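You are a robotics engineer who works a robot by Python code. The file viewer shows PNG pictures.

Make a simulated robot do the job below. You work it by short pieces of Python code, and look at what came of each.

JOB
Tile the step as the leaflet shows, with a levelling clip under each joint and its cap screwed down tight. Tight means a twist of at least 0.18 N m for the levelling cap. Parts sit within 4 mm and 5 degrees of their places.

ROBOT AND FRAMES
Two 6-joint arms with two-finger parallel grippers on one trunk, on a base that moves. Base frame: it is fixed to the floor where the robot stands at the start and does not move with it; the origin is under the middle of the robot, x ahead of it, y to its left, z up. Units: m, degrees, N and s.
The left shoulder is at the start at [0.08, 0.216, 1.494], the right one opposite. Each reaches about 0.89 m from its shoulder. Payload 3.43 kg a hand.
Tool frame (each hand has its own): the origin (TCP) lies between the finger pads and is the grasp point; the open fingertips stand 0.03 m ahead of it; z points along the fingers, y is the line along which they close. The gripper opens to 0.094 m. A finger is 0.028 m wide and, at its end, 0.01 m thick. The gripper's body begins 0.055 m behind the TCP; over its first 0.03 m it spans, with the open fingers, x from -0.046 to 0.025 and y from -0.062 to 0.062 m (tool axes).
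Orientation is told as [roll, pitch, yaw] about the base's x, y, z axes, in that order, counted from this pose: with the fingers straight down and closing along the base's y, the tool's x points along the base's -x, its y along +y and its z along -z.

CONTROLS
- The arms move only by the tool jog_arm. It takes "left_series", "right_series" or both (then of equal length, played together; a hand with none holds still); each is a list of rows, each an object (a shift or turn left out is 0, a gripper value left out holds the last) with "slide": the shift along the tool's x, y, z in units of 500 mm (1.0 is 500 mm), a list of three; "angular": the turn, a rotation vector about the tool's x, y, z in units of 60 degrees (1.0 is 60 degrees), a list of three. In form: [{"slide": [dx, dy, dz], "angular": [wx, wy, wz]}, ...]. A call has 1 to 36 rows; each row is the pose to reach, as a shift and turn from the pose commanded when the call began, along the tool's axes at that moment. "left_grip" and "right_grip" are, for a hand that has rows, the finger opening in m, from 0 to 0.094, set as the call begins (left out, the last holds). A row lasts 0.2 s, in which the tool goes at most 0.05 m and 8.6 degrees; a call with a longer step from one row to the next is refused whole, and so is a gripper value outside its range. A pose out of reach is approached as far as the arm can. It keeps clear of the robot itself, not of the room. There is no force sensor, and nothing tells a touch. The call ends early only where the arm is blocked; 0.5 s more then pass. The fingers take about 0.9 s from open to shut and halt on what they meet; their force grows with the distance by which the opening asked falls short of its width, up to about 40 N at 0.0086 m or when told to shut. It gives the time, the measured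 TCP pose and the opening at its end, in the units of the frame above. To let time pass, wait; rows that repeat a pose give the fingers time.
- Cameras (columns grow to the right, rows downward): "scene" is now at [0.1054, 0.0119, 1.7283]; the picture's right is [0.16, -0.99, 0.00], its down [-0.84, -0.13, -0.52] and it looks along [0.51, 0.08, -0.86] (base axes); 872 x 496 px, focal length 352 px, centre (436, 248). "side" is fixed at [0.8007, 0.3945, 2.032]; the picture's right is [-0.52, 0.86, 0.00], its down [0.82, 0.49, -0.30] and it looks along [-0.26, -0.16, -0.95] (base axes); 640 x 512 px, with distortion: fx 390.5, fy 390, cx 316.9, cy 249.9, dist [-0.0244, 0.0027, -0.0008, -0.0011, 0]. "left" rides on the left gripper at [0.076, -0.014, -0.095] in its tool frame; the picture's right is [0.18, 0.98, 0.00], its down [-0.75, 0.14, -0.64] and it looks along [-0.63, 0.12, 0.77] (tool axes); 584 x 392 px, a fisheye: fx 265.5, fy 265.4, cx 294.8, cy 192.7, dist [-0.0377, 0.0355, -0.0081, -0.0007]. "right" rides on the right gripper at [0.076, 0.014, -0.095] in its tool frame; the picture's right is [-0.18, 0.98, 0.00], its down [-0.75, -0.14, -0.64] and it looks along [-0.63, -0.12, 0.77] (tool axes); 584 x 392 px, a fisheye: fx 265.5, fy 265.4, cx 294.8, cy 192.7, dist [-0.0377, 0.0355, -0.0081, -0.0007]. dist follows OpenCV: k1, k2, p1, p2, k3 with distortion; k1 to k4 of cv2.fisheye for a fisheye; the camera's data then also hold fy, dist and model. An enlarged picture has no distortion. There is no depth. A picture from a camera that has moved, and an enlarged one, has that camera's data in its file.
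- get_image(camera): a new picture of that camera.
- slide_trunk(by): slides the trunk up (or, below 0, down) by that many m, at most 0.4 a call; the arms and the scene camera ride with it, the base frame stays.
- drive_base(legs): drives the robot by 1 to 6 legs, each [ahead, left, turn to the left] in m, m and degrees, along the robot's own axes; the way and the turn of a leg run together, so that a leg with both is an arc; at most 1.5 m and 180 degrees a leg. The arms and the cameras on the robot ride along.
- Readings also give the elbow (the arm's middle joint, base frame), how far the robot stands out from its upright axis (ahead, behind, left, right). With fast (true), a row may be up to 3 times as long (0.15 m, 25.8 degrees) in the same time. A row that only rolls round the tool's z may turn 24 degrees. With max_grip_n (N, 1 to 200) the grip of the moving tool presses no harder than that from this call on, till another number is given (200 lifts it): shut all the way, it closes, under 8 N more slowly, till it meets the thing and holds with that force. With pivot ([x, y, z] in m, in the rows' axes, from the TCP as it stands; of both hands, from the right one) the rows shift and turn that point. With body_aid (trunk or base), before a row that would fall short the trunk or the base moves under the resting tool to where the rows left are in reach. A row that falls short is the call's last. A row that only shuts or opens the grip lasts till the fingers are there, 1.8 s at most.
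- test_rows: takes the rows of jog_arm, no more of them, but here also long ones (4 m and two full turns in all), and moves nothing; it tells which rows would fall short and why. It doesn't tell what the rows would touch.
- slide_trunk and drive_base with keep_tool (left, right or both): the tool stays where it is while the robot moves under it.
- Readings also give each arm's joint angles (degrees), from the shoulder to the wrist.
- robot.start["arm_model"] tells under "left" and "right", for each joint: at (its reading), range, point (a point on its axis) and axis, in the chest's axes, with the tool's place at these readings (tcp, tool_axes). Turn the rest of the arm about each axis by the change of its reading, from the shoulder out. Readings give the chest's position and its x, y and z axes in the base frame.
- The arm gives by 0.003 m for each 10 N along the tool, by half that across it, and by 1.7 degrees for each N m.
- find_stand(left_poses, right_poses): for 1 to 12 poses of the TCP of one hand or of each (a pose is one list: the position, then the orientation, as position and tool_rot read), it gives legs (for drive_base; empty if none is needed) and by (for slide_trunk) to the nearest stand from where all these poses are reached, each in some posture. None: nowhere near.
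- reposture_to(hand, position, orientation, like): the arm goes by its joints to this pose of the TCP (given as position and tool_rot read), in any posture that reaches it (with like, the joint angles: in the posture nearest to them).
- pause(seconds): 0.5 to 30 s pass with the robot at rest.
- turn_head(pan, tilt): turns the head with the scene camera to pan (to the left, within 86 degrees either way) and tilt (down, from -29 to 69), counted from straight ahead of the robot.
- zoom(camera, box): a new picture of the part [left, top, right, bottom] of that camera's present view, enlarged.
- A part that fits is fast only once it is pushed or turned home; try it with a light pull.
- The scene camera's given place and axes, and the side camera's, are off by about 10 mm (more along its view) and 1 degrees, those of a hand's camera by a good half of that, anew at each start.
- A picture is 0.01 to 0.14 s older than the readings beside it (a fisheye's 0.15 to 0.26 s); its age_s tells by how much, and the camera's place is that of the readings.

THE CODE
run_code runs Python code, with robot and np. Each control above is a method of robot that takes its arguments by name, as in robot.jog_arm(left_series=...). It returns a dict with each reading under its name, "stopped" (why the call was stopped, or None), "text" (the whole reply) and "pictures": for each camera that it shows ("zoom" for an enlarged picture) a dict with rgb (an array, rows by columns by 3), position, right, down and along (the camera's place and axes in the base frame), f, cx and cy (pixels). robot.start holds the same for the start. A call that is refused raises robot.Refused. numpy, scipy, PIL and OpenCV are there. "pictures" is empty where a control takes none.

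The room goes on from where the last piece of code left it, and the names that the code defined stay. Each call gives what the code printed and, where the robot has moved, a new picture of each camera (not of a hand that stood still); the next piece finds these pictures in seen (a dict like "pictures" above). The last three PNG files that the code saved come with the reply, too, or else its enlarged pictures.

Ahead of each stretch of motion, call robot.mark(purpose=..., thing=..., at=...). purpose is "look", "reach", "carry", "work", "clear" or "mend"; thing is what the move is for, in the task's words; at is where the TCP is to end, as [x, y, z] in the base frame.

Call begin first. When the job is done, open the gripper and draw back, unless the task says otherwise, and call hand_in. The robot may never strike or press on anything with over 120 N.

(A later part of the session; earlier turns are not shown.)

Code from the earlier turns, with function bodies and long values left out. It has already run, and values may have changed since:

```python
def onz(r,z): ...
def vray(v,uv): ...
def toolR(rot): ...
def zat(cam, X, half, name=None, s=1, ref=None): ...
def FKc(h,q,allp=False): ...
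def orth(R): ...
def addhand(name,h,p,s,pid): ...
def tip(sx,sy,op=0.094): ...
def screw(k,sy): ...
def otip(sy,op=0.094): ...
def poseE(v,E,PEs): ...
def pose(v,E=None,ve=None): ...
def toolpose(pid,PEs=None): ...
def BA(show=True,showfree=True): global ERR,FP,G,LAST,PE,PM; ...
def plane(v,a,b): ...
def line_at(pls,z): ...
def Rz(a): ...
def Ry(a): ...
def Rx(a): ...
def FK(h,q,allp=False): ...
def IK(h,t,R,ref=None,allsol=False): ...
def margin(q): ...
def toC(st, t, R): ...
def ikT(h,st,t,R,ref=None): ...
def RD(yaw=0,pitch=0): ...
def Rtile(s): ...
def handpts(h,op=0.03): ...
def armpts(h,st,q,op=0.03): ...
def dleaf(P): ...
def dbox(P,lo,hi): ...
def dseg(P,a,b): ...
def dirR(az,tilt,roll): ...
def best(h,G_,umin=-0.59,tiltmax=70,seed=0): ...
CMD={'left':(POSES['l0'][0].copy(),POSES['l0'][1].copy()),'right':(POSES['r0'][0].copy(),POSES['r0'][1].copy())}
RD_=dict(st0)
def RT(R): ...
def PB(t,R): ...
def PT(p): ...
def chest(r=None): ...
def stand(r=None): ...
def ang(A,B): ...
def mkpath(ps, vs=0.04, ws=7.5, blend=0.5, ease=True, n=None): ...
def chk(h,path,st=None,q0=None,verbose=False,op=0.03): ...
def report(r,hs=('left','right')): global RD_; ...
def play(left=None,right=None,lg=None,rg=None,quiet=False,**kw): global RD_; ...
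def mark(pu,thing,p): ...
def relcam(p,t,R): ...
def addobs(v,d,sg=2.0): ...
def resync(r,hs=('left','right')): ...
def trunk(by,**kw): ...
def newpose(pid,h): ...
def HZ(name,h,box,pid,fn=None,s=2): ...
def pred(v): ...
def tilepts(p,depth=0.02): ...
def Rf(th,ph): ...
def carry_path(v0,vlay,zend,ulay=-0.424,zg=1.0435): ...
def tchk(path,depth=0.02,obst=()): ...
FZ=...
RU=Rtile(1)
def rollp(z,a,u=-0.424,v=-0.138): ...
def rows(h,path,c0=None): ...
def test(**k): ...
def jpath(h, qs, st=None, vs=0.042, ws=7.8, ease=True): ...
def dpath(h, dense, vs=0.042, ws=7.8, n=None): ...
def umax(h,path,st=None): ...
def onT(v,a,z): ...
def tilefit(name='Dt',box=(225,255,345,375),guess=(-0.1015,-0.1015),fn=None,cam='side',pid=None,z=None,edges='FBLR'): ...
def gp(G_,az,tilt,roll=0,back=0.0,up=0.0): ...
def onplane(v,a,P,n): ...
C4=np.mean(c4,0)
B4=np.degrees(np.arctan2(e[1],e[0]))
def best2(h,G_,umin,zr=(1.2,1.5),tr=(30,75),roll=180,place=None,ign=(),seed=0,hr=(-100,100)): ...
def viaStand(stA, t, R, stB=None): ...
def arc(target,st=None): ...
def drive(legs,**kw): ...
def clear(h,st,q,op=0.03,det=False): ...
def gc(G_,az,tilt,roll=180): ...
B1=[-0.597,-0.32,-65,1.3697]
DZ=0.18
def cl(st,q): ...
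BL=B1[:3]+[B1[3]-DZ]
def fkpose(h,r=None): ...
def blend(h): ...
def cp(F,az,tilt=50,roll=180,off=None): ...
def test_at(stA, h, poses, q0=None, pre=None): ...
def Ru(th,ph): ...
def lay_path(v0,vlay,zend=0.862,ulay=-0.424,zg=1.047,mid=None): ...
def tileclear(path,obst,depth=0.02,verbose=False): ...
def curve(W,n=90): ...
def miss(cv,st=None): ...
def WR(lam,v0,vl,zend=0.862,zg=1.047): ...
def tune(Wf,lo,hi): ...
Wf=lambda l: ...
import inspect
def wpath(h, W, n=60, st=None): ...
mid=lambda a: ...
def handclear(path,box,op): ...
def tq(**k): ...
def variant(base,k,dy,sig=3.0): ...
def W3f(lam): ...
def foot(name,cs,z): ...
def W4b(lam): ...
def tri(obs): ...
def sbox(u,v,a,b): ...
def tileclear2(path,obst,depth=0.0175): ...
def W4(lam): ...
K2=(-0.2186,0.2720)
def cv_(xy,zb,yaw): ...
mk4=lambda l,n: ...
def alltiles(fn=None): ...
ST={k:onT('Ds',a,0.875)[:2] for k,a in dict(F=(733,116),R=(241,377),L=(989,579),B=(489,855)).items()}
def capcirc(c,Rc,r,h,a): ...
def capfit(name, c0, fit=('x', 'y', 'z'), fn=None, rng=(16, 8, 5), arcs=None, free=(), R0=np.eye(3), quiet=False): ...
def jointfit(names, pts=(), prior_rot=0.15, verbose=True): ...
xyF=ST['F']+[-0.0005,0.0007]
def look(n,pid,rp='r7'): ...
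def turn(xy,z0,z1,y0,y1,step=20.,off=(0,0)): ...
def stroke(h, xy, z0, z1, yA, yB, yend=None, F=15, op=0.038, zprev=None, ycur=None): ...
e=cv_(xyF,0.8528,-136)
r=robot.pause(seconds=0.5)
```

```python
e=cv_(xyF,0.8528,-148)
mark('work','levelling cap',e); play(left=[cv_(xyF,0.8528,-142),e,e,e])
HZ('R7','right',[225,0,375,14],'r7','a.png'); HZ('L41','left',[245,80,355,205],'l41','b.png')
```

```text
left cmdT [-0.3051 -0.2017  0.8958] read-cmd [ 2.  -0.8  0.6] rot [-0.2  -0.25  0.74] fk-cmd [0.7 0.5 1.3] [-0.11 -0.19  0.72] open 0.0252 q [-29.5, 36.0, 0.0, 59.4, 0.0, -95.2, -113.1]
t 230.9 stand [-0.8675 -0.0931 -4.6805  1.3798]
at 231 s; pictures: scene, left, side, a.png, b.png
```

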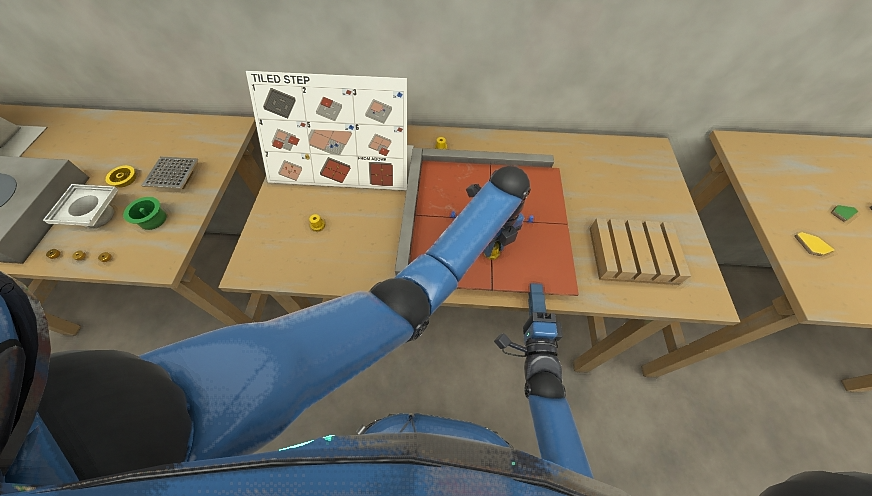

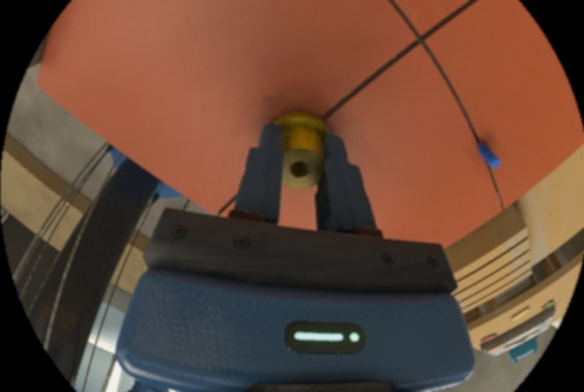

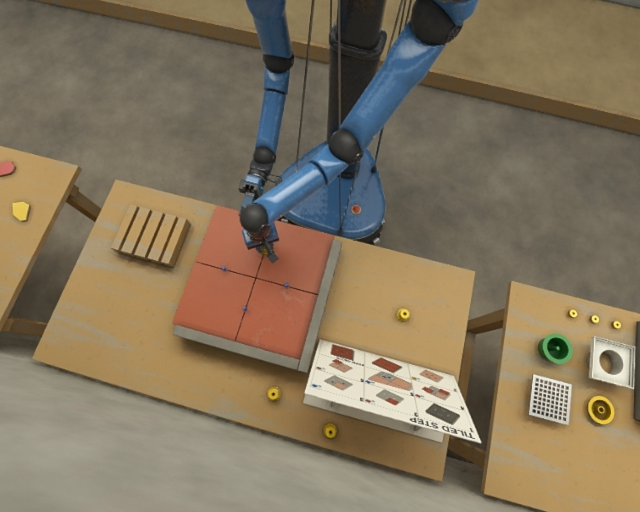

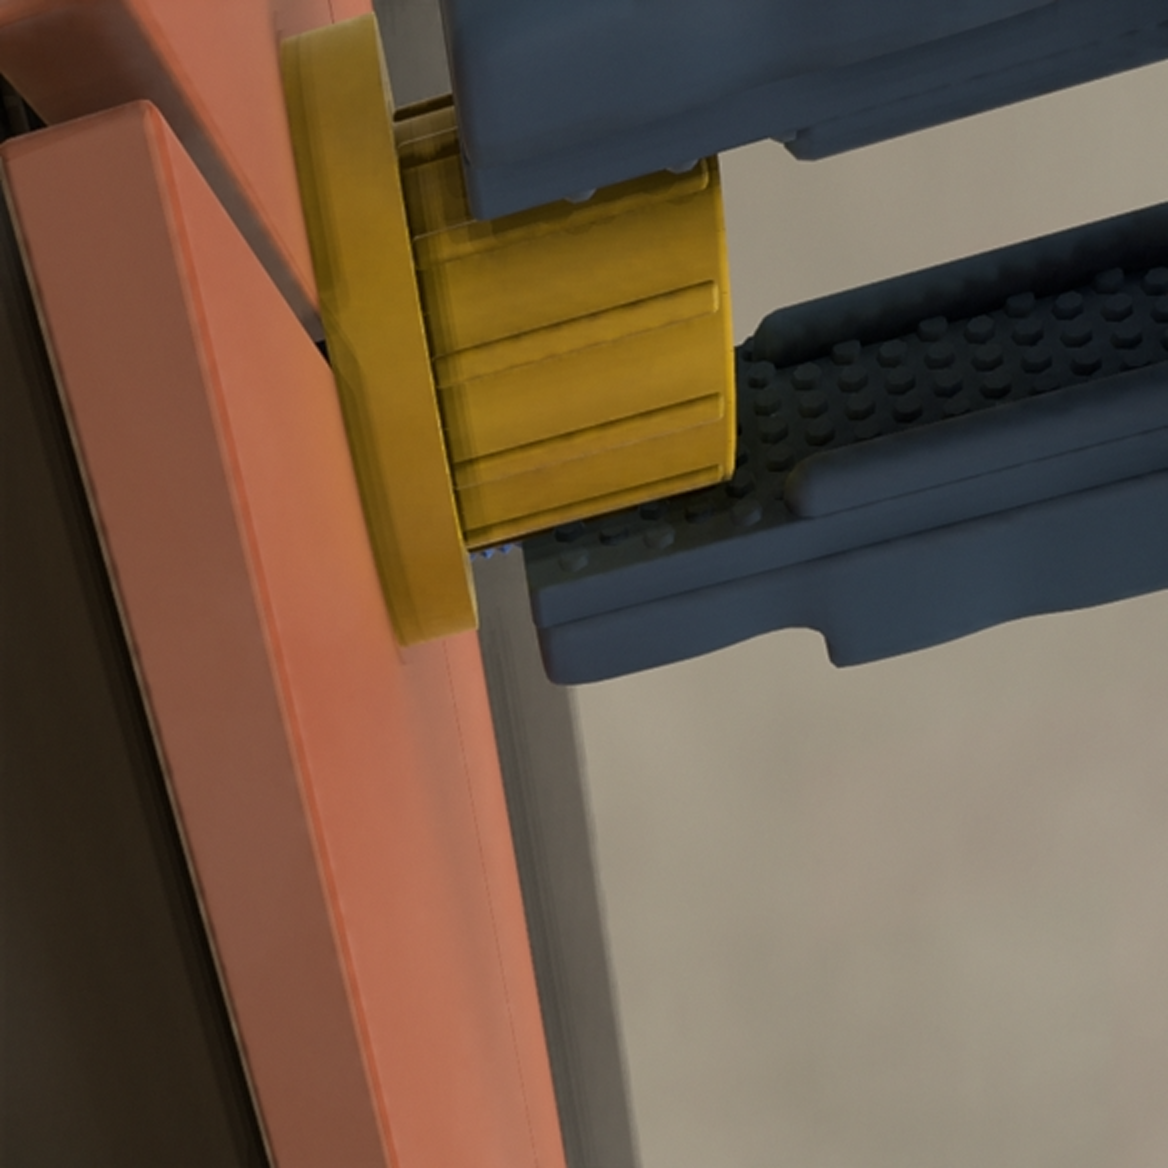

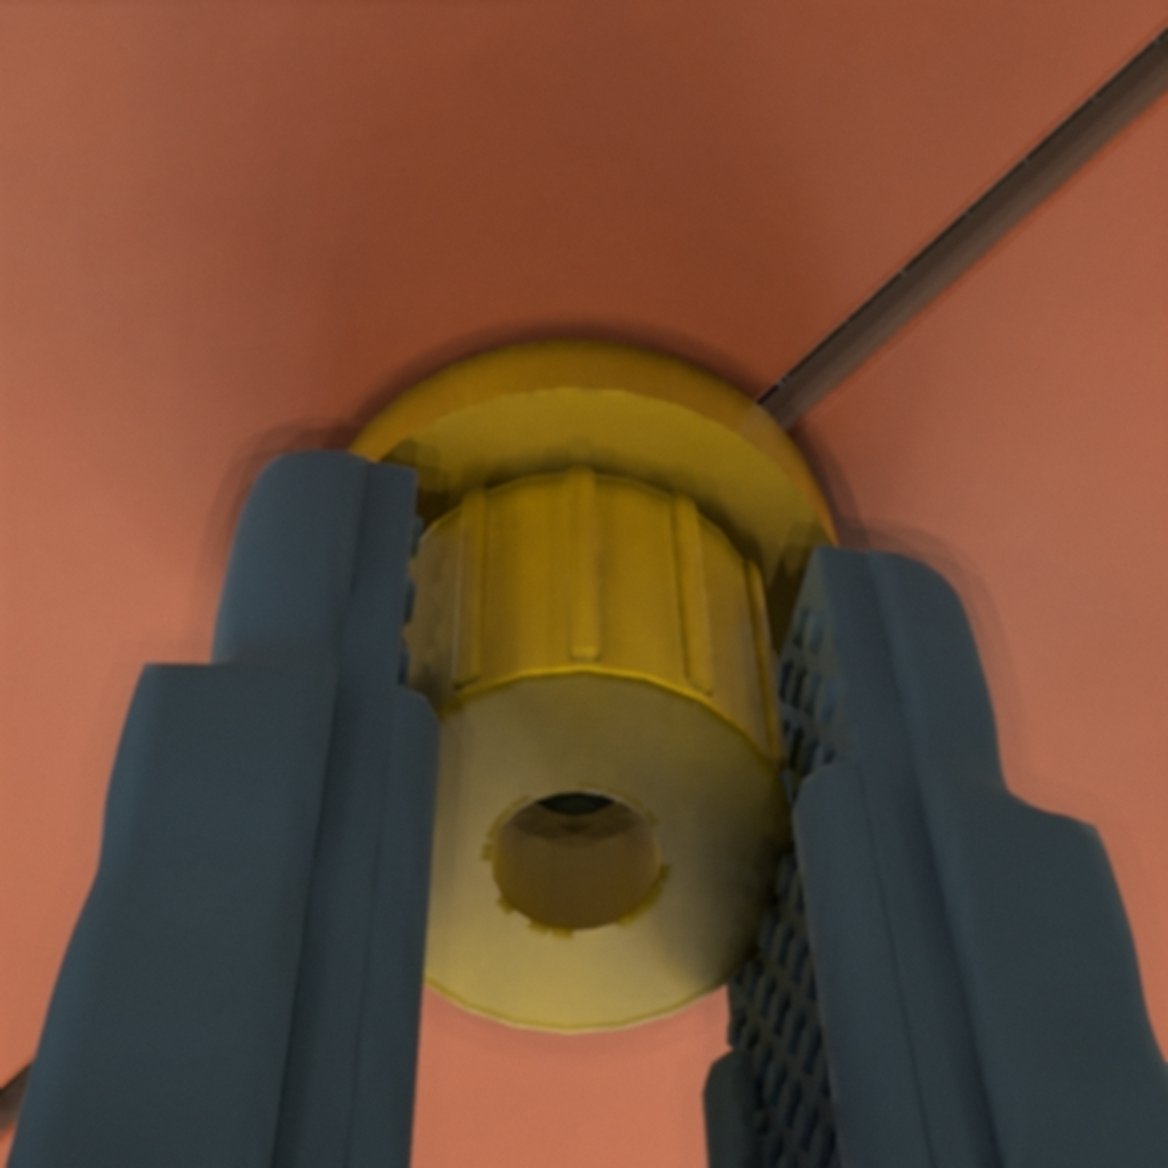

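```python
import types
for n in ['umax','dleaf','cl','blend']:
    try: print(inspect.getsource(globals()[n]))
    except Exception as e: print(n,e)
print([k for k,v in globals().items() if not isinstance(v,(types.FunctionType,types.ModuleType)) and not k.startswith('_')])
FZ('Dk3','side',[250,370,360,450],'a.png'); FZ('Db','side',[250,40,430,260],'b.png')
```

```text
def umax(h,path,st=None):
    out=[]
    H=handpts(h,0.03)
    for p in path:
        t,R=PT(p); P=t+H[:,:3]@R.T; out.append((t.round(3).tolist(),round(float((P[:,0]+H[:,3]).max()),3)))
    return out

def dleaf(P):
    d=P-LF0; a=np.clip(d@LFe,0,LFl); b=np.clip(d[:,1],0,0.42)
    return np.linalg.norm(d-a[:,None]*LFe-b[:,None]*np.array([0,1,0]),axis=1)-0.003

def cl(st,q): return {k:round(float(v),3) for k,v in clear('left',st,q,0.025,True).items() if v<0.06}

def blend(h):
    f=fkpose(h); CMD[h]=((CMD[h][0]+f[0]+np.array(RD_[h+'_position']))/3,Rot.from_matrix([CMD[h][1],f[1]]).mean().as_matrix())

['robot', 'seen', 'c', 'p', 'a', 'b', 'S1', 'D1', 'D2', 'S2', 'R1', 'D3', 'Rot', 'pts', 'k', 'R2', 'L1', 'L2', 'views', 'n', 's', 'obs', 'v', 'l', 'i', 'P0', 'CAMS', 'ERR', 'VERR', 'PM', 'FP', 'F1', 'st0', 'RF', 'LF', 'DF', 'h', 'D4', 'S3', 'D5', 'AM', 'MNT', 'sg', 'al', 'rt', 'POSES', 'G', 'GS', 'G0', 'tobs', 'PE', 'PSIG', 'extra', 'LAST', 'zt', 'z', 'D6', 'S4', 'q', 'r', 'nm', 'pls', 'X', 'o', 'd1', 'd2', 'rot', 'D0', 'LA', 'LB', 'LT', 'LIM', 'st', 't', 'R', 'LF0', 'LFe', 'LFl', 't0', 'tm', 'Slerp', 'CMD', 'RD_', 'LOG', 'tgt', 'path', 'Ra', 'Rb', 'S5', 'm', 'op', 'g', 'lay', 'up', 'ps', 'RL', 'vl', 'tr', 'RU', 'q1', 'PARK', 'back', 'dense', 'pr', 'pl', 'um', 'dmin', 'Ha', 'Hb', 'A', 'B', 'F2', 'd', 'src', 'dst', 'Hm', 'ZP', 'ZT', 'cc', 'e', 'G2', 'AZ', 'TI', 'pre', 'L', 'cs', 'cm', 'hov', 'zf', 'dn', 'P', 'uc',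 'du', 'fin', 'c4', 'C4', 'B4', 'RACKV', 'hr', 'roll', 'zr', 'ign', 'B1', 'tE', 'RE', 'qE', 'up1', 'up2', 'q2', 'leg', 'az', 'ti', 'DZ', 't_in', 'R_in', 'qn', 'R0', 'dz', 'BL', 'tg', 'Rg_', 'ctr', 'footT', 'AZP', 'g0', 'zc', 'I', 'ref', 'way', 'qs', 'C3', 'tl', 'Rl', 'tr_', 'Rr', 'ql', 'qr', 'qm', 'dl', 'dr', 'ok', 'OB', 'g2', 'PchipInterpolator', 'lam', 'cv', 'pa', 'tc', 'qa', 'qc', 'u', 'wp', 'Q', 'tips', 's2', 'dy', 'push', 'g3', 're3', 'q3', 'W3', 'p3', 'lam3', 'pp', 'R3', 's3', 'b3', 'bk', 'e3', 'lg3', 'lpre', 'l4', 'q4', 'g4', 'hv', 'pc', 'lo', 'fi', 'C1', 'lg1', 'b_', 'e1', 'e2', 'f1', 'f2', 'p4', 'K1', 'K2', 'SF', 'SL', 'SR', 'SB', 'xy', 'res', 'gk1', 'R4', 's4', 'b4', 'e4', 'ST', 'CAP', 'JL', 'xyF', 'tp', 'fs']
at 231 s; pictures: a.png, b.png
```

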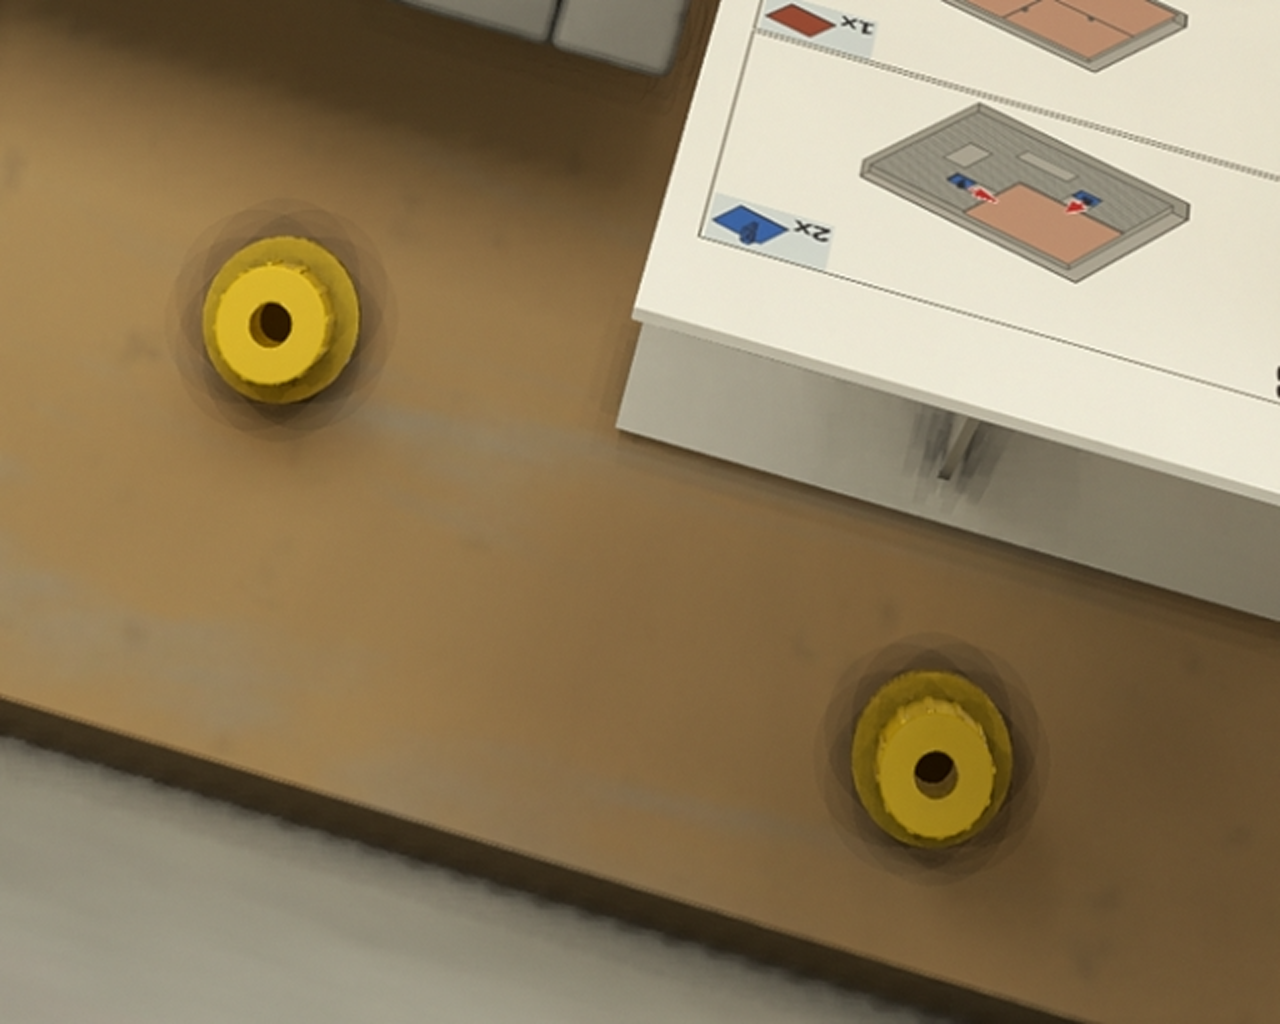

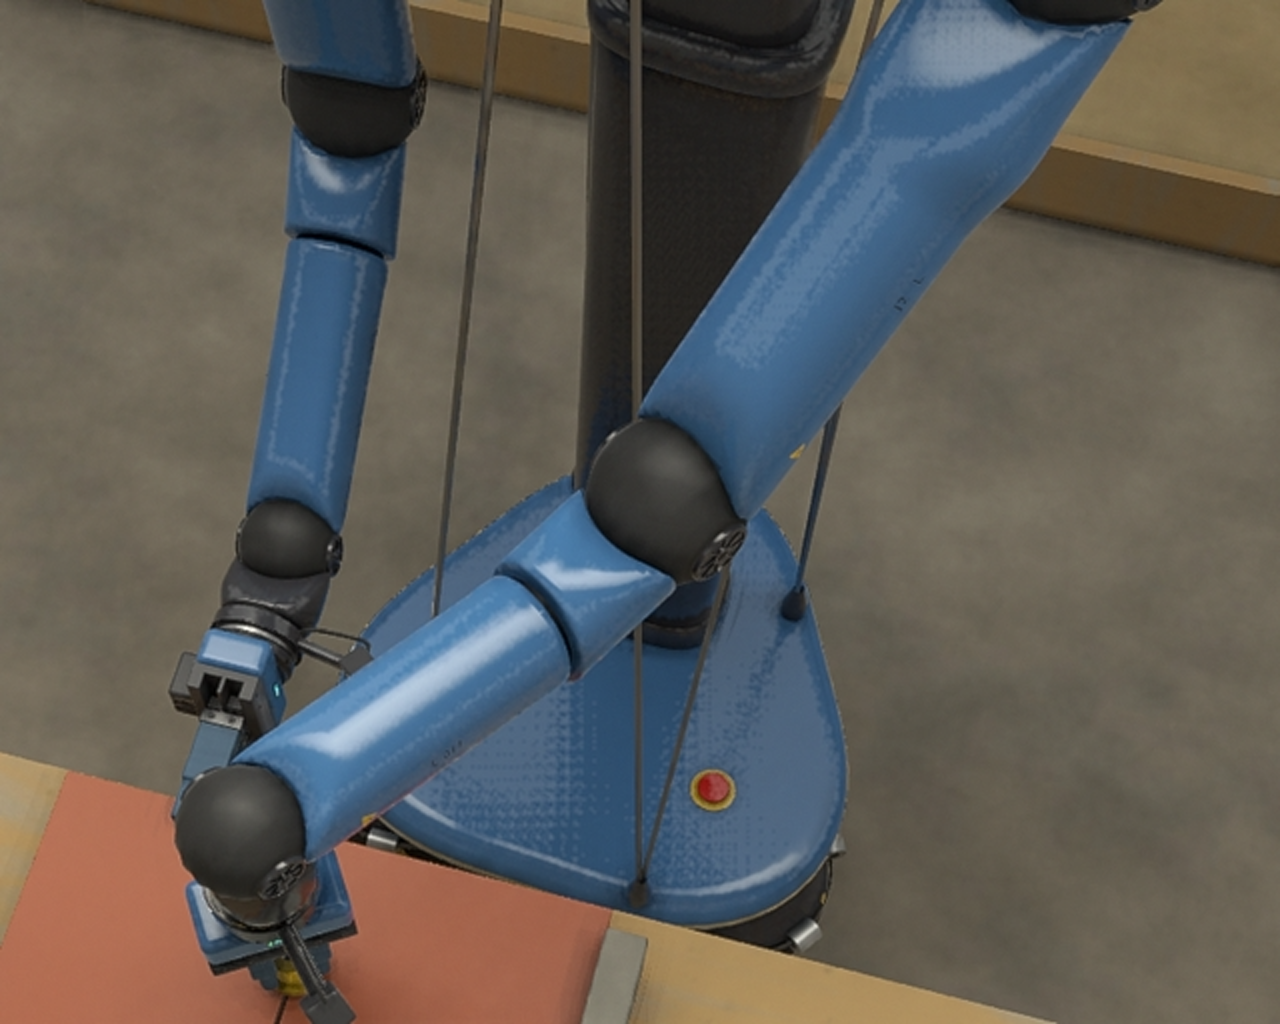

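```python
HZ('Lb','left',[0,110,200,370],'l41','a.png'); FZ('Db','side',[250,0,430,240],'b.png')
print(B1,B4,BL,C4, DZ)
```

```text
[-0.597, -0.32, -65, 1.3697] 9.232810584604765 [-0.597, -0.32, -65, 1.1897] [0.1651 0.2264 0.8015] 0.18
at 231 s; pictures: a.png, b.png
```

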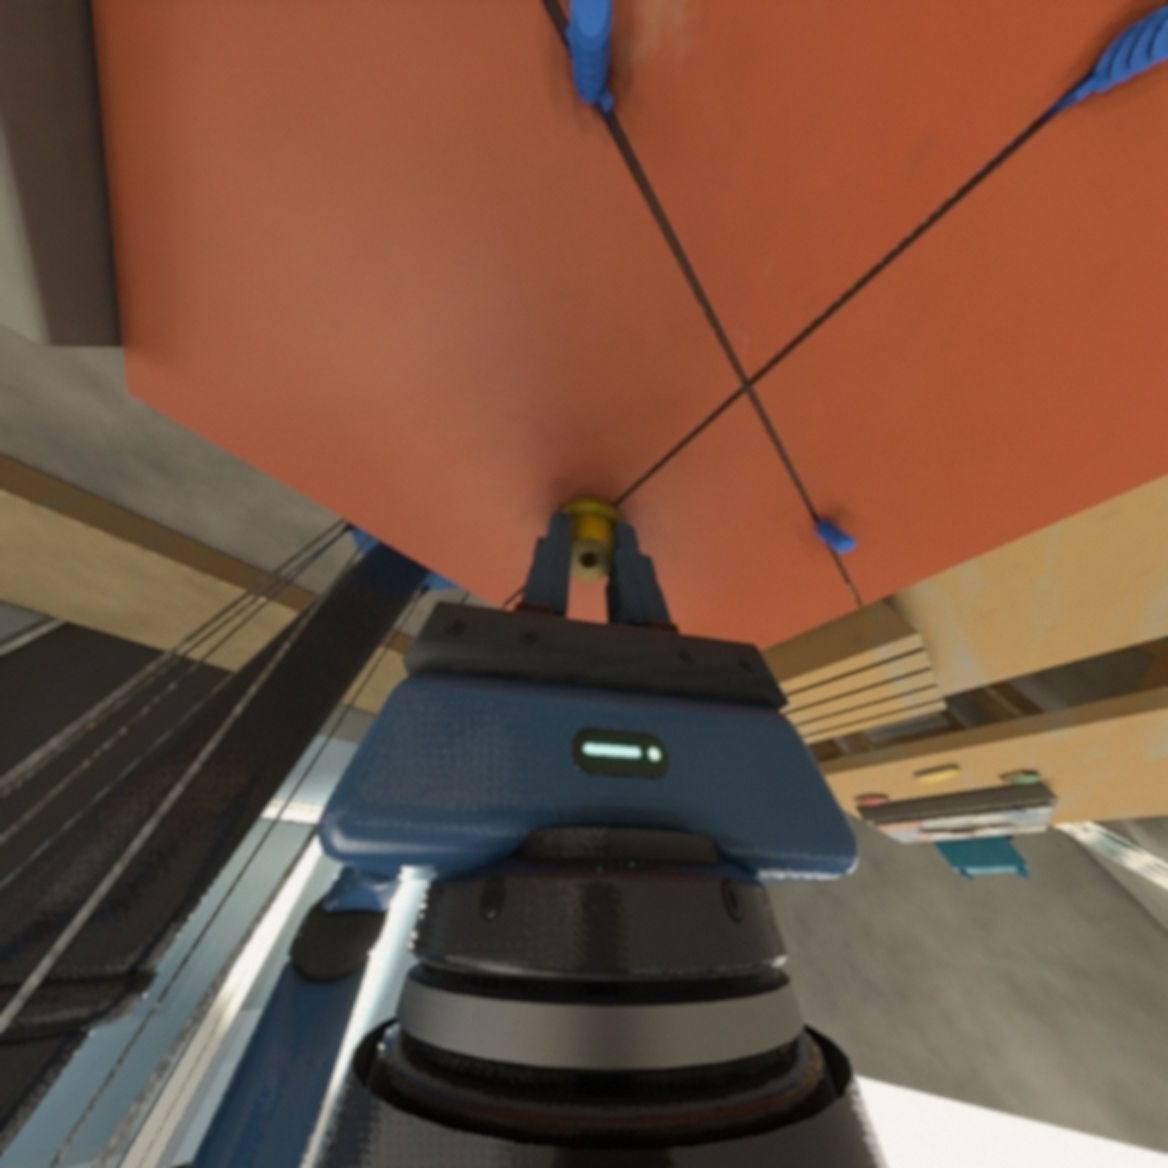

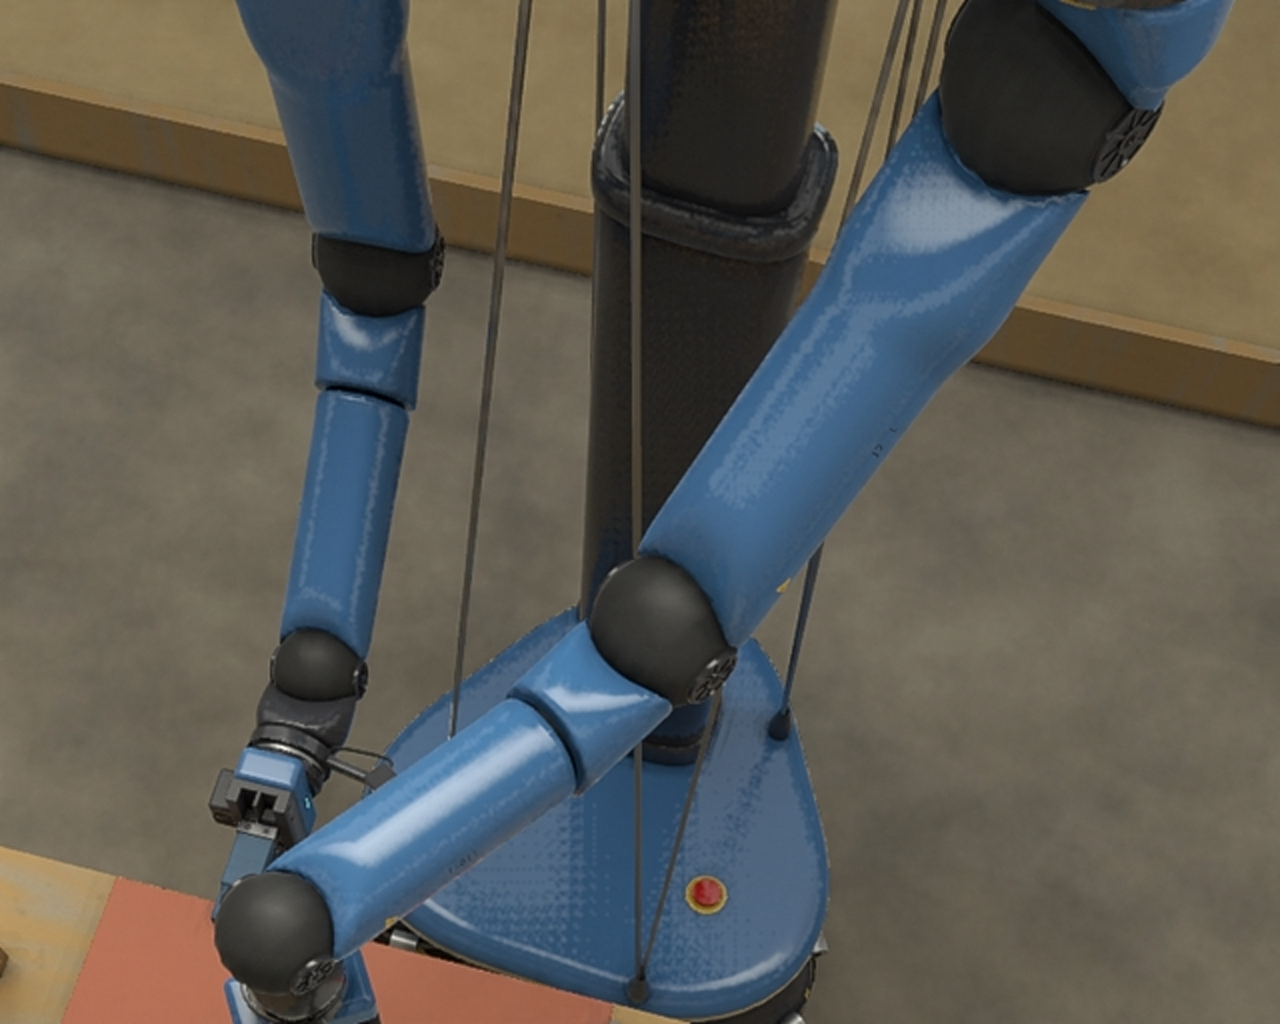

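```python
def line3(a,b,zs=(0.2,0.76,0.8,0.85,1.2)):
    P=[]
    for n,p1,p2 in(a,b):
        o,d1=vray(n,p1); _,d2=vray(n,p2); nn=np.cross(d1,d2); P.append((nn,nn@o))
    c,C=chest(); out=[]
    for z in zs:
        X=np.linalg.solve([P[0][0],P[1][0],[0,0,1]],[P[0][1],P[1][1],z]); out.append((C.T@(X-c))[:2].round(3).tolist())
    return out
print('front-right',line3(('Db',(638,980),(633,0)),('Lb',(0,1037),(332,585))))
for lp in[((0,790),(340,525)),((0,838),(345,527)),((0,885),(350,530))]:
    print('front-left',line3(('Db',(643,975),(905,0)),('Lb',*lp)), 'left a',line3(('Db',(785,710),(917,0)),('Lb',*lp)))
c,C=chest()
for nm,a in[('front',(638,992)),('left',(780,730))]: print(nm,[(C.T@(onz(vray('Db',a),z)-c))[:2].round(3) for z in(0.15,0.2,0.25)])
print(onT('Dk3',(271,325),0.834),onT('Dk3',(936,775),0.834))
```

```text
front-right [[0.264, 0.126], [0.133, 0.043], [0.124, 0.038], [0.112, 0.03], [0.031, -0.022]]
front-left [[0.236, 0.108], [0.113, 0.114], [0.104, 0.114], [0.093, 0.115], [0.016, 0.119]] left a [[-0.091, 0.174], [-0.061, 0.149], [-0.059, 0.148], [-0.056, 0.145], [-0.037, 0.13]]
front-left [[0.282, 0.111], [0.048, 0.109], [0.031, 0.108], [0.01, 0.108], [-0.137, 0.106]] left a [[-0.106, 0.172], [-0.142, 0.138], [-0.144, 0.136], [-0.147, 0.133], [-0.169, 0.111]]
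front-left [[0.317, 0.114], [-0.039, 0.101], [-0.065, 0.1], [-0.096, 0.099], [-0.319, 0.091]] left a [[-0.141, 0.167], [-0.239, 0.124], [-0.246, 0.121], [-0.254, 0.117], [-0.315, 0.091]]
front [array([0.184, 0.101]), array([0.202, 0.104]), array([0.22 , 0.107])]
left [array([-0.217,  0.157]), array([-0.188,  0.159]), array([-0.16,  0.16])]
[ 0.1118 -0.0515  0.834 ] [0.1681 0.1356 0.834 ]
at 231 s; pictures: none, as the robot has not moved
```

```python
K3=(0.1116,-0.0517); K4=(0.1681,0.1358); RACKV=-0.657
def ubase(th): 
    a=np.radians(th); return -0.446-max(x*np.cos(a)-y*np.sin(a) for x,y in[(0.133,0.043),(0.113,0.114),(-0.06,0.149)])
def gk(xy,zb,az,tilt,roll=180,back=0.0):   # tilted grasp of a cap whose underside is at zb
    R=dirR(az,tilt,roll); G_=np.array([xy[0],xy[1],zb+0.0105+0.014*np.sin(np.radians(tilt))])+0.005*np.array([np.cos(np.radians(az)),np.sin(np.radians(az)),0])
    return G_-R[:,2]*(0.03+back),R
def qv(h,st,xy,zb):
    s=IK(h,*toC(st,np.array([xy[0],xy[1],zb+0.043]),RD(st[2])),allsol=True); return s[0] if s else None
def mv(h,st,xy,zs):
    m=99
    for z in zs:
        q=qv(h,st,xy,z)
        if q is None: return -99
        m=min(m,margin(q))
    return m
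def k4best(st,roll=180):
    best=(-1,)
    for az in range(55,100,5):
        for tl in range(35,70,5):
            s=IK('left',*toC(st,*gk(K4,0.8,az,tl,roll)),allsol=True)
            if not s: continue
            q=max(s[:2],key=margin)
            if margin(q)<5: continue
            c=clear('left',st,q,0.04,True); c.pop('k4'); c.pop('rack'); m=min(c.values())
            if m>best[0]: best=(round(float(m),3),az,tl,min(c,key=c.get),q.round(0).tolist())
    return best
for th in(-35,-50,-65):
    for v in(-0.12,-0.2,-0.28,-0.34):
        for z in(1.30,1.38,1.46):
            st=[ubase(th),v,th,z]
            print(th,v,z,round(st[0],3),'k4',k4best(st),'| k3 L',round(mv('left',st,K3,[0.8,0.89])),'| L: B',round(mv('left',st,ST['B'],[0.853,0.89])),'R',round(mv('left',st,ST['R'],[0.853,0.89])),'| R: B',round(mv('right',st,ST['B'],[0.853,0.90])),'R',round(mv('right',st,ST['R'],[0.853,0.90])))
```

```text
-35 -0.12 1.3 -0.604 k4 (0.025, 70, 55, 'strut', [29.0, 28.0, 0.0, 61.0, -54.0, -78.0, -98.0]) | k3 L -3 | L: B -16 R -16 | R: B 2 R -12
-35 -0.12 1.38 -0.604 k4 (0.025, 70, 55, 'strut', [29.0, 35.0, 0.0, 34.0, -60.0, -67.0, -80.0]) | k3 L 9 | L: B -2 R -2 | R: B 14 R 1
-35 -0.12 1.46 -0.604 k4 (-1,) | k3 L 12 | L: B 12 R 12 | R: B 3 R 14
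-35 -0.2 1.3 -0.604 k4 (0.026, 70, 50, 'strut', [39.0, 29.0, 0.0, 63.0, -47.0, -73.0, -108.0]) | k3 L -4 | L: B -19 R -20 | R: B 6 R -11
-35 -0.2 1.38 -0.604 k4 (0.026, 70, 50, 'strut', [39.0, 34.0, 0.0, 40.0, -53.0, -61.0, -92.0]) | k3 L 9 | L: B -4 R -4 | R: B 19 R 2
-35 -0.2 1.46 -0.604 k4 (-1,) | k3 L 14 | L: B 11 R 11 | R: B -99 R 15
-35 -0.28 1.3 -0.604 k4 (0.026, 70, 45, 'wall', [49.0, 33.0, 0.0, 59.0, -39.0, -68.0, -117.0]) | k3 L -3 | L: B -19 R -21 | R: B 13 R -8
-35 -0.28 1.38 -0.604 k4 (0.026, 70, 45, 'wall', [49.0, 38.0, 0.0, 34.0, -47.0, -54.0, -102.0]) | k3 L 10 | L: B -4 R -4 | R: B -99 R 4
-35 -0.28 1.46 -0.604 k4 (-1,) | k3 L 8 | L: B 11 R 12 | R: B -99 R 18
-35 -0.34 1.3 -0.604 k4 (0.026, 70, 45, 'wall', [55.0, 37.0, 0.0, 52.0, -38.0, -62.0, -120.0]) | k3 L -1 | L: B -20 R -21 | R: B -99 R -5
-35 -0.34 1.38 -0.604 k4 (0.025, 65, 45, 'leaf', [56.0, 42.0, 0.0, 28.0, -46.0, -43.0, -109.0]) | k3 L 11 | L: B -4 R -3 | R: B -99 R 7
-35 -0.34 1.46 -0.604 k4 (-1,) | k3 L -99 | L: B 11 R 13 | R: B -99 R 21
-50 -0.12 1.3 -0.606 k4 (0.026, 70, 50, 'strut', [52.0, 24.0, 0.0, 71.0, -47.0, -77.0, -108.0]) | k3 L -7 | L: B -19 R -19 | R: B 12 R -6
-50 -0.12 1.38 -0.606 k4 (0.026, 70, 50, 'strut', [52.0, 26.0, 0.0, 52.0, -51.0, -66.0, -95.0]) | k3 L 6 | L: B -4 R -4 | R: B -99 R 6
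-50 -0.12 1.46 -0.606 k4 (0.014, 60, 50, 'leaf', [53.0, 31.0, 0.0, 27.0, -63.0, -46.0, -82.0]) | k3 L 20 | L: B 11 R 11 | R: B -99 R 19
-50 -0.2 1.3 -0.606 k4 (0.026, 70, 45, 'wall', [62.0, 26.0, 0.0, 69.0, -39.0, -72.0, -118.0]) | k3 L -6 | L: B -20 R -21 | R: B 5 R -5
-50 -0.2 1.38 -0.606 k4 (0.026, 70, 45, 'wall', [62.0, 29.0, 0.0, 50.0, -44.0, -60.0, -106.0]) | k3 L 6 | L: B -4 R -4 | R: B -99 R 7
-50 -0.2 1.46 -0.606 k4 (0.001, 55, 45, 'leaf', [65.0, 31.0, 0.0, 30.0, -51.0, -35.0, -104.0]) | k3 L 20 | L: B 11 R 12 | R: B -99 R 21
-50 -0.28 1.3 -0.606 k4 (0.026, 70, 45, 'wall', [70.0, 31.0, 0.0, 62.0, -36.0, -65.0, -123.0]) | k3 L -4 | L: B -20 R -20 | R: B -99 R -3
-50 -0.28 1.38 -0.606 k4 (0.026, 70, 45, 'wall', [70.0, 35.0, 0.0, 39.0, -44.0, -51.0, -109.0]) | k3 L 8 | L: B -4 R -2 | R: B -99 R 9
-50 -0.28 1.46 -0.606 k4 (-1,) | k3 L 17 | L: B 11 R 14 | R: B -99 R 23
-50 -0.34 1.3 -0.606 k4 (0.026, 70, 45, 'wall', [76.0, 36.0, 0.0, 53.0, -35.0, -59.0, -126.0]) | k3 L -2 | L: B -20 R -20 | R: B -99 R 0
-50 -0.34 1.38 -0.606 k4 (0.026, 65, 45, 'strut', [77.0, 41.0, 0.0, 29.0, -43.0, -40.0, -116.0]) | k3 L 11 | L: B -4 R -1 | R: B -99 R 12
-50 -0.34 1.46 -0.606 k4 (-1,) | k3 L -2 | L: B 11 R 15 | R: B -99 R 12
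-65 -0.12 1.3 -0.597 k4 (0.026, 70, 45, 'wall', [75.0, 22.0, 0.0, 76.0, -39.0, -76.0, -118.0]) | k3 L -8 | L: B -20 R -21 | R: B -99 R -1
-65 -0.12 1.38 -0.597 k4 (0.026, 70, 50, 'strut', [74.0, 23.0, 0.0, 58.0, -49.0, -62.0, -102.0]) | k3 L 4 | L: B -4 R -4 | R: B -99 R 11
-65 -0.12 1.46 -0.597 k4 (0.025, 65, 50, 'strut', [75.0, 30.0, 0.0, 29.0, -62.0, -45.0, -84.0]) | k3 L 18 | L: B 11 R 12 | R: B -99 R 20
-65 -0.2 1.3 -0.597 k4 (0.026, 70, 45, 'wall', [84.0, 25.0, 0.0, 71.0, -36.0, -69.0, -124.0]) | k3 L -7 | L: B -21 R -20 | R: B -99 R -1
-65 -0.2 1.38 -0.597 k4 (0.026, 70, 45, 'wall', [84.0, 28.0, 0.0, 52.0, -42.0, -56.0, -113.0]) | k3 L 5 | L: B -4 R -2 | R: B -99 R 11
-65 -0.2 1.46 -0.597 k4 (0.013, 55, 50, 'strut', [87.0, 30.0, 0.0, 29.0, -62.0, -29.0, -99.0]) | k3 L 19 | L: B 11 R 14 | R: B -99 R 18
-65 -0.28 1.3 -0.597 k4 (0.026, 70, 45, 'wall', [92.0, 32.0, 0.0, 61.0, -34.0, -61.0, -129.0]) | k3 L -4 | L: B -21 R -19 | R: B -99 R 1
-65 -0.28 1.38 -0.597 k4 (0.026, 70, 45, 'wall', [92.0, 37.0, 0.0, 37.0, -42.0, -46.0, -114.0]) | k3 L 8 | L: B -4 R 1 | R: B -99 R 13
-65 -0.28 1.46 -0.597 k4 (-1,) | k3 L 17 | L: B 11 R 17 | R: B -99 R 8
-65 -0.34 1.3 -0.597 k4 (0.026, 70, 45, 'wall', [97.0, 38.0, 0.0, 49.0, -32.0, -53.0, -131.0]) | k3 L -1 | L: B -20 R -18 | R: B -99 R 4
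-65 -0.34 1.38 -0.597 k4 (0.015, 55, 60, 'strut', [100.0, 36.0, 0.0, 29.0, -71.0, -18.0, -100.0]) | k3 L 12 | L: B -4 R 1 | R: B -99 R 16
-65 -0.34 1.46 -0.597 k4 (-1,) | k3 L -99 | L: B 11 R 17 | R: B -99 R -99
at 231 s; pictures: none, as the robot has not moved
```

```python
def test_at2(stA,h,poses,q0=None):
    qn=np.array(RD_[h+'_joint angles'],float); q1=ikT(h,stA,*poses[0],q0 if q0 is not None else qn)
    if q1 is None: return 'unreachable'
    qm=qn.copy(); qm[0]=20; qm[6]=0
    d=jpath(h,[qn,qm,q1])[::12]
    path=d[1:]+[PB(*viaStand(stA,t,R)) for t,R in poses]
    t=robot.test_rows(**{h+'_series':rows(h,path)})['text']
    return 'ok' if t.startswith('every') else '[n0=%d] '%(len(d)-1)+t[:170]
def sweep(st,xy,zb,h='left'):
    q=qv(h,st,xy,zb); y0=st[2]+(q[0] if h=='left' else -q[0])
    return q.round(0).tolist(), test_at2(st,h,[(np.array([xy[0],xy[1],zb+0.043]),RD(y0+a)) for a in np.arange(168,-169,-28)],q0=np.array([*q[:6],168]))
for st in([-0.606,-0.14,-50,1.43],[-0.606,-0.14,-50,1.47],[-0.606,-0.14,-50,1.50]):
    for k in 'BR': print(st,k,sweep(st,ST[k],0.865))
    print('k3',qv('left',st,K3,0.8))
```

```text
[-0.606, -0.14, -50, 1.43] B ([24.0, -5.0, 0.0, 110.0, 0.0, -105.0, -24.0], 'ok')
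[-0.606, -0.14, -50, 1.43] R ([-2.0, -8.0, 0.0, 113.0, 0.0, -105.0, 2.0], 'ok')
k3 [ 51.2219  25.5495   0.      58.1874   0.     -83.737  -51.2219]
[-0.606, -0.14, -50, 1.47] B ([24.0, -6.0, 0.0, 104.0, 0.0, -98.0, -24.0], 'ok')
[-0.606, -0.14, -50, 1.47] R ([-2.0, -8.0, 0.0, 106.0, 0.0, -98.0, 2.0], 'ok')
k3 [ 51.2219  28.5487   0.      45.7082   0.     -74.257  -51.2219]
[-0.606, -0.14, -50, 1.5] B ([24.0, -6.0, 0.0, 98.0, 0.0, -93.0, -24.0], 'ok')
[-0.606, -0.14, -50, 1.5] R ([-2.0, -8.0, 0.0, 100.0, 0.0, -92.0, 2.0], 'ok')
k3 [ 51.2219  33.5291   0.      30.8318   0.     -64.361  -51.2219]
at 231 s; pictures: scene, side
```

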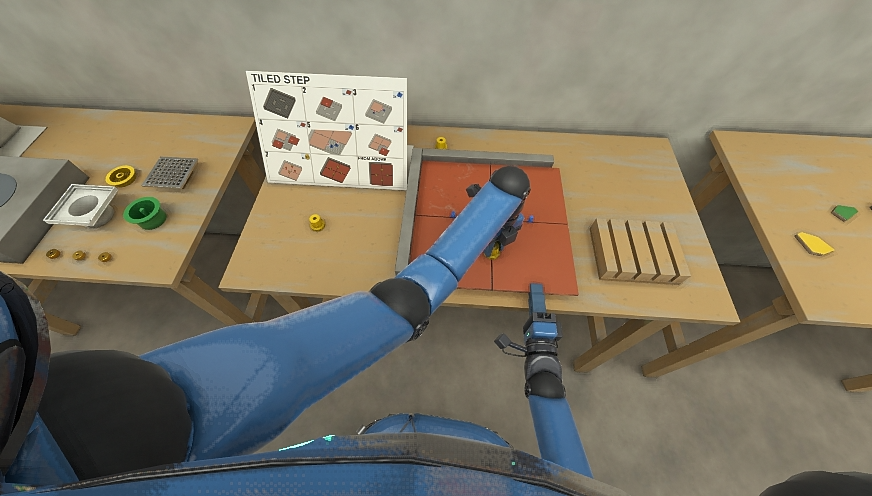

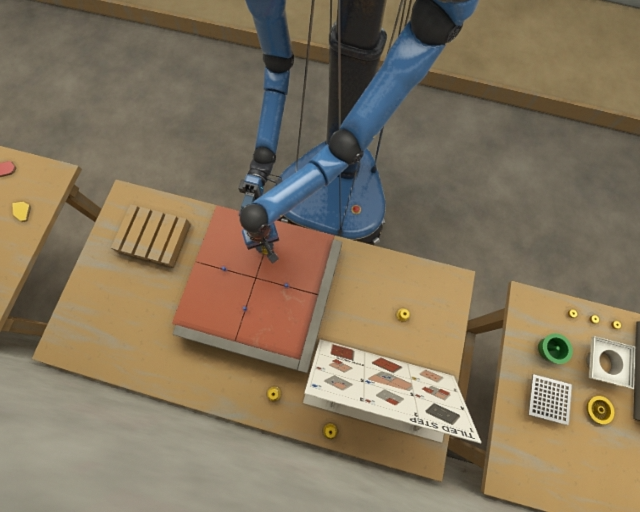

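```python
def vpath(W,vs,ws=14,blend=0.5):
    # vertical-tool path; W rows: u,v,zb,yaw (yaw unwrapped)
    W=np.array(W,float); k=len(W)-1; vs=np.broadcast_to(vs,k)
    dur=np.maximum(np.linalg.norm(np.diff(W[:,:3],axis=0),axis=1)/vs,np.abs(np.diff(W[:,3]))/ws); T=np.concatenate([[0],np.cumsum(np.maximum(dur,1e-3))]); e=1.5; N=int(np.ceil(T[-1]+e))
    tt=np.linspace(0,N,N*20+1); v=np.minimum(1,np.minimum(tt+0.01,N-tt+0.01)/e); s=np.concatenate([[0],np.cumsum((v[1:]+v[:-1])/2)]); s=s/s[-1]*T[-1]; out=[]
    for i in range(1,N+1):
        c=s[i*20]; w=min(blend,c,T[-1]-c); ss=np.clip(c+np.linspace(-w,w,7),0,T[-1]); x=[np.interp(ss,T,W[:,j]).mean() for j in range(4)]; out.append(cv_(x[:2],x[2],x[3]))
    return out
K2g=(K2[0]-0.0003,K2[1])
pl=vpath([(*xyF,0.8528,-148),(*xyF,0.885,-135),(-0.295,-0.14,0.895,-100),(-0.245,0.13,0.892,10),(*K2g,0.86,66),(*K2g,0.835,70),(*K2g,0.8,70)],vs=[0.016,0.035,0.042,0.038,0.02,0.014])
chk('left',pl,op=0.046)
print(handclear(pl,((-0.383,0,0.8),(0.03,0.03,0.873)),0.046).min(),handclear(pl,((-0.319,-0.217,0.8),(-0.291,-0.189,0.887)),0.046).round(3)[:7],handclear(pl,((K2[0]-0.01,K2[1]-0.01,0.8),(K2[0]+0.01,K2[1]+0.01,0.834)),0.046).round(3)[-7:])
pr=mkpath([CMD['right'],PB((-0.44,-0.3043,0.8487),RU),PB((-0.49,-0.3043,0.8487),RU)],vs=[0.015,0.025])
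if test(left=pl,right=pr+[pr[-1]]*(len(pl)-len(pr))):
    mark('clear','levelling cap',pl[2]); play(left=[CMD['left']],right=[CMD['right']],lg=0.046,rg=0.028,quiet=True)
    mark('reach','levelling cap',pl[-1])
    try: play(left=pl,right=pr)
    except robot.Refused as e: print('refused',e)
```

```text
left rows 22 margin 6.7 max dq 11 {'leaf': 0.107, 'wall': 0.391, 'kerb': 0.033, 'strut': 0.205, 'k4': 0.347, 'rack': 0.4, 'elbow-bed': 0.168, 'k3': 0.348} end q [ 21.  41.   0.  41.   0. -82.  54.]
0.032881931818181775 [0.004 0.002 0.012 0.016 0.032 0.061 0.086] [0.053 0.043 0.03  0.015 0.011 0.011 0.011]
every row is in reach
refused row 4 steps farther than a row can; nothing moved
at 232 s; pictures: scene, right, left, side
```

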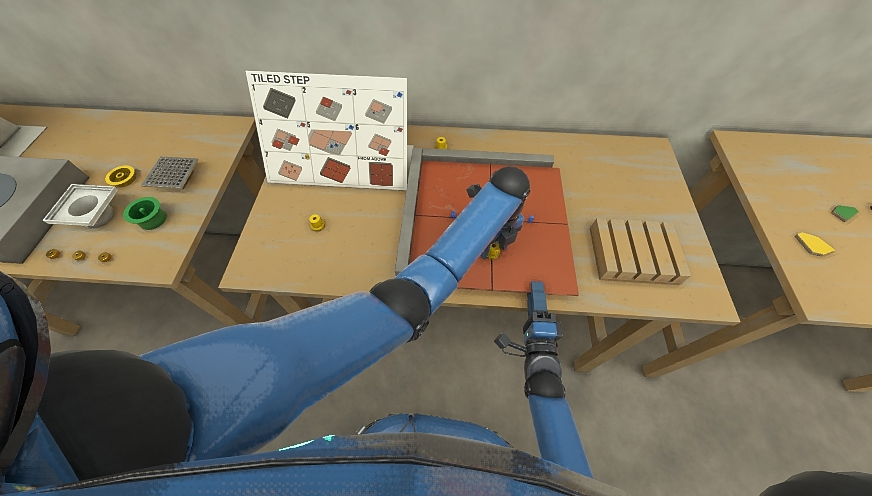

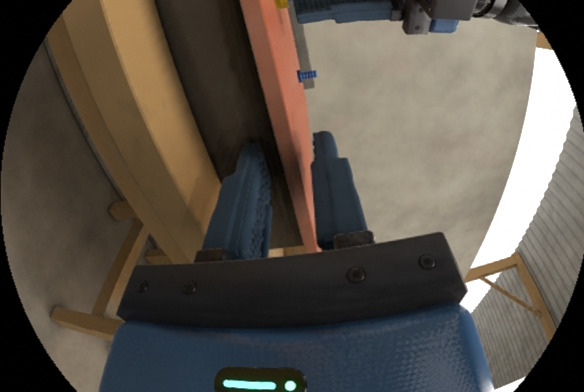

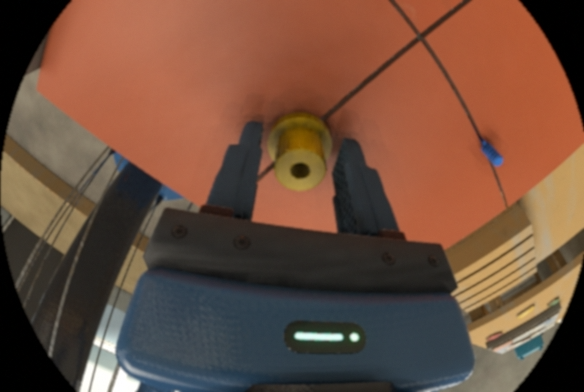

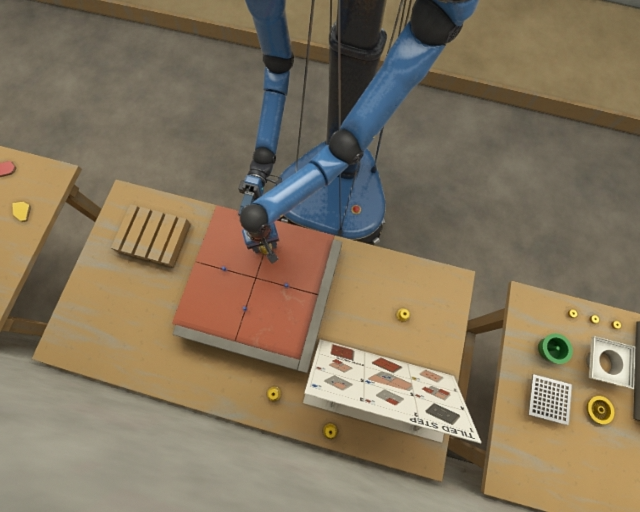

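```python
pl=vpath([(*xyF,0.8528,-148),(*xyF,0.885,-132),(-0.295,-0.14,0.895,-108),(-0.245,0.13,0.892,-32),(*K2g,0.86,6),(*K2g,0.835,17),(*K2g,0.8,30)],vs=[0.016,0.035,0.042,0.038,0.02,0.014],ws=8.3)
chk('left',pl,op=0.046)
if test(left=pl,right=pr+[pr[-1]]*(len(pl)-len(pr))):
    mark('reach','levelling cap',pl[-1]); play(left=pl,right=pr)
    HZ('L42','left',[245,95,355,205],'l42'); c=onT('L42',(573,791),0.834); c,P=capfit('L42',(c[0],c[1],0.8),fit=('x','y','z'),fn='a.png',rng=(35,15,6))
    alltiles(); FZ('Ds','side',[212,236,302,322],'c.png')
```

```text
left rows 24 margin 6.6 max dq 7 {'leaf': 0.115, 'wall': 0.399, 'kerb': 0.033, 'strut': 0.209, 'k4': 0.347, 'rack': 0.4, 'elbow-bed': 0.168, 'k3': 0.344} end q [ 21.  41.   0.  41.   0. -82.  14.]
every row is in reach
left cmdT [-0.2189  0.272   0.843 ] read-cmd [ 1.4 -1.1  0.7] rot [-0.09 -0.05 -0.06] fk-cmd [0.9 0.4 1.7] [-0.1  -0.01 -0.07] open 0.0466 q [20.6, 40.7, 0.0, 41.5, 0.1, -82.2, 14.0]
right cmdT [-0.49   -0.3043  0.8487] read-cmd [ 3.4  0.8 -0.1] rot [-0.   -0.1  -0.16] fk-cmd [2.8 0.6 1.2] [-0.01 -0.09 -0.14] open 0.0278 q [-10.4, -28.5, 0.0, 87.7, 11.3, 31.4, 80.3]
t 237.8 stand [-0.8669 -0.0931 -4.6805  1.3798]
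L42 {'x': -0.2192, 'y': 0.2713, 'z': 0.7997} median res 1.4
  in tool frame [ 1.22  1.28 43.98]
Dt4 {'F': (-0.404, 0.01, 24), 'B': (-0.2043, 0.04, 24), 'L': (-0.2045, -0.02, 20), 'R': (-0.4047, 0.15, 16)} centre [-0.3042, -0.3046]
Dt2 {'F': (-0.2009, -0.02, 24), 'B': (-0.0018, -0.03, 24), 'L': (-0.2048, -0.03, 23), 'R': (-0.4053, -0.19, 10)} centre [-0.1013, -0.305]
Dt3 {'F': (-0.4038, -0.02, 24), 'B': (-0.2044, 0.04, 24), 'L': (-0.0021, -0.21, 23), 'R': (-0.2008, -0.04, 22)} centre [-0.3041, -0.1014]
Dt1 {'F': (-0.2011, -0.25, 24), 'B': (-0.0022, -0.21, 24), 'L': (-0.003, -0.21, 24), 'R': (-0.2015, -0.28, 24)} centre [-0.1017, -0.1023]
at 238 s; pictures: scene, right, left, side, a.png, c.png
```

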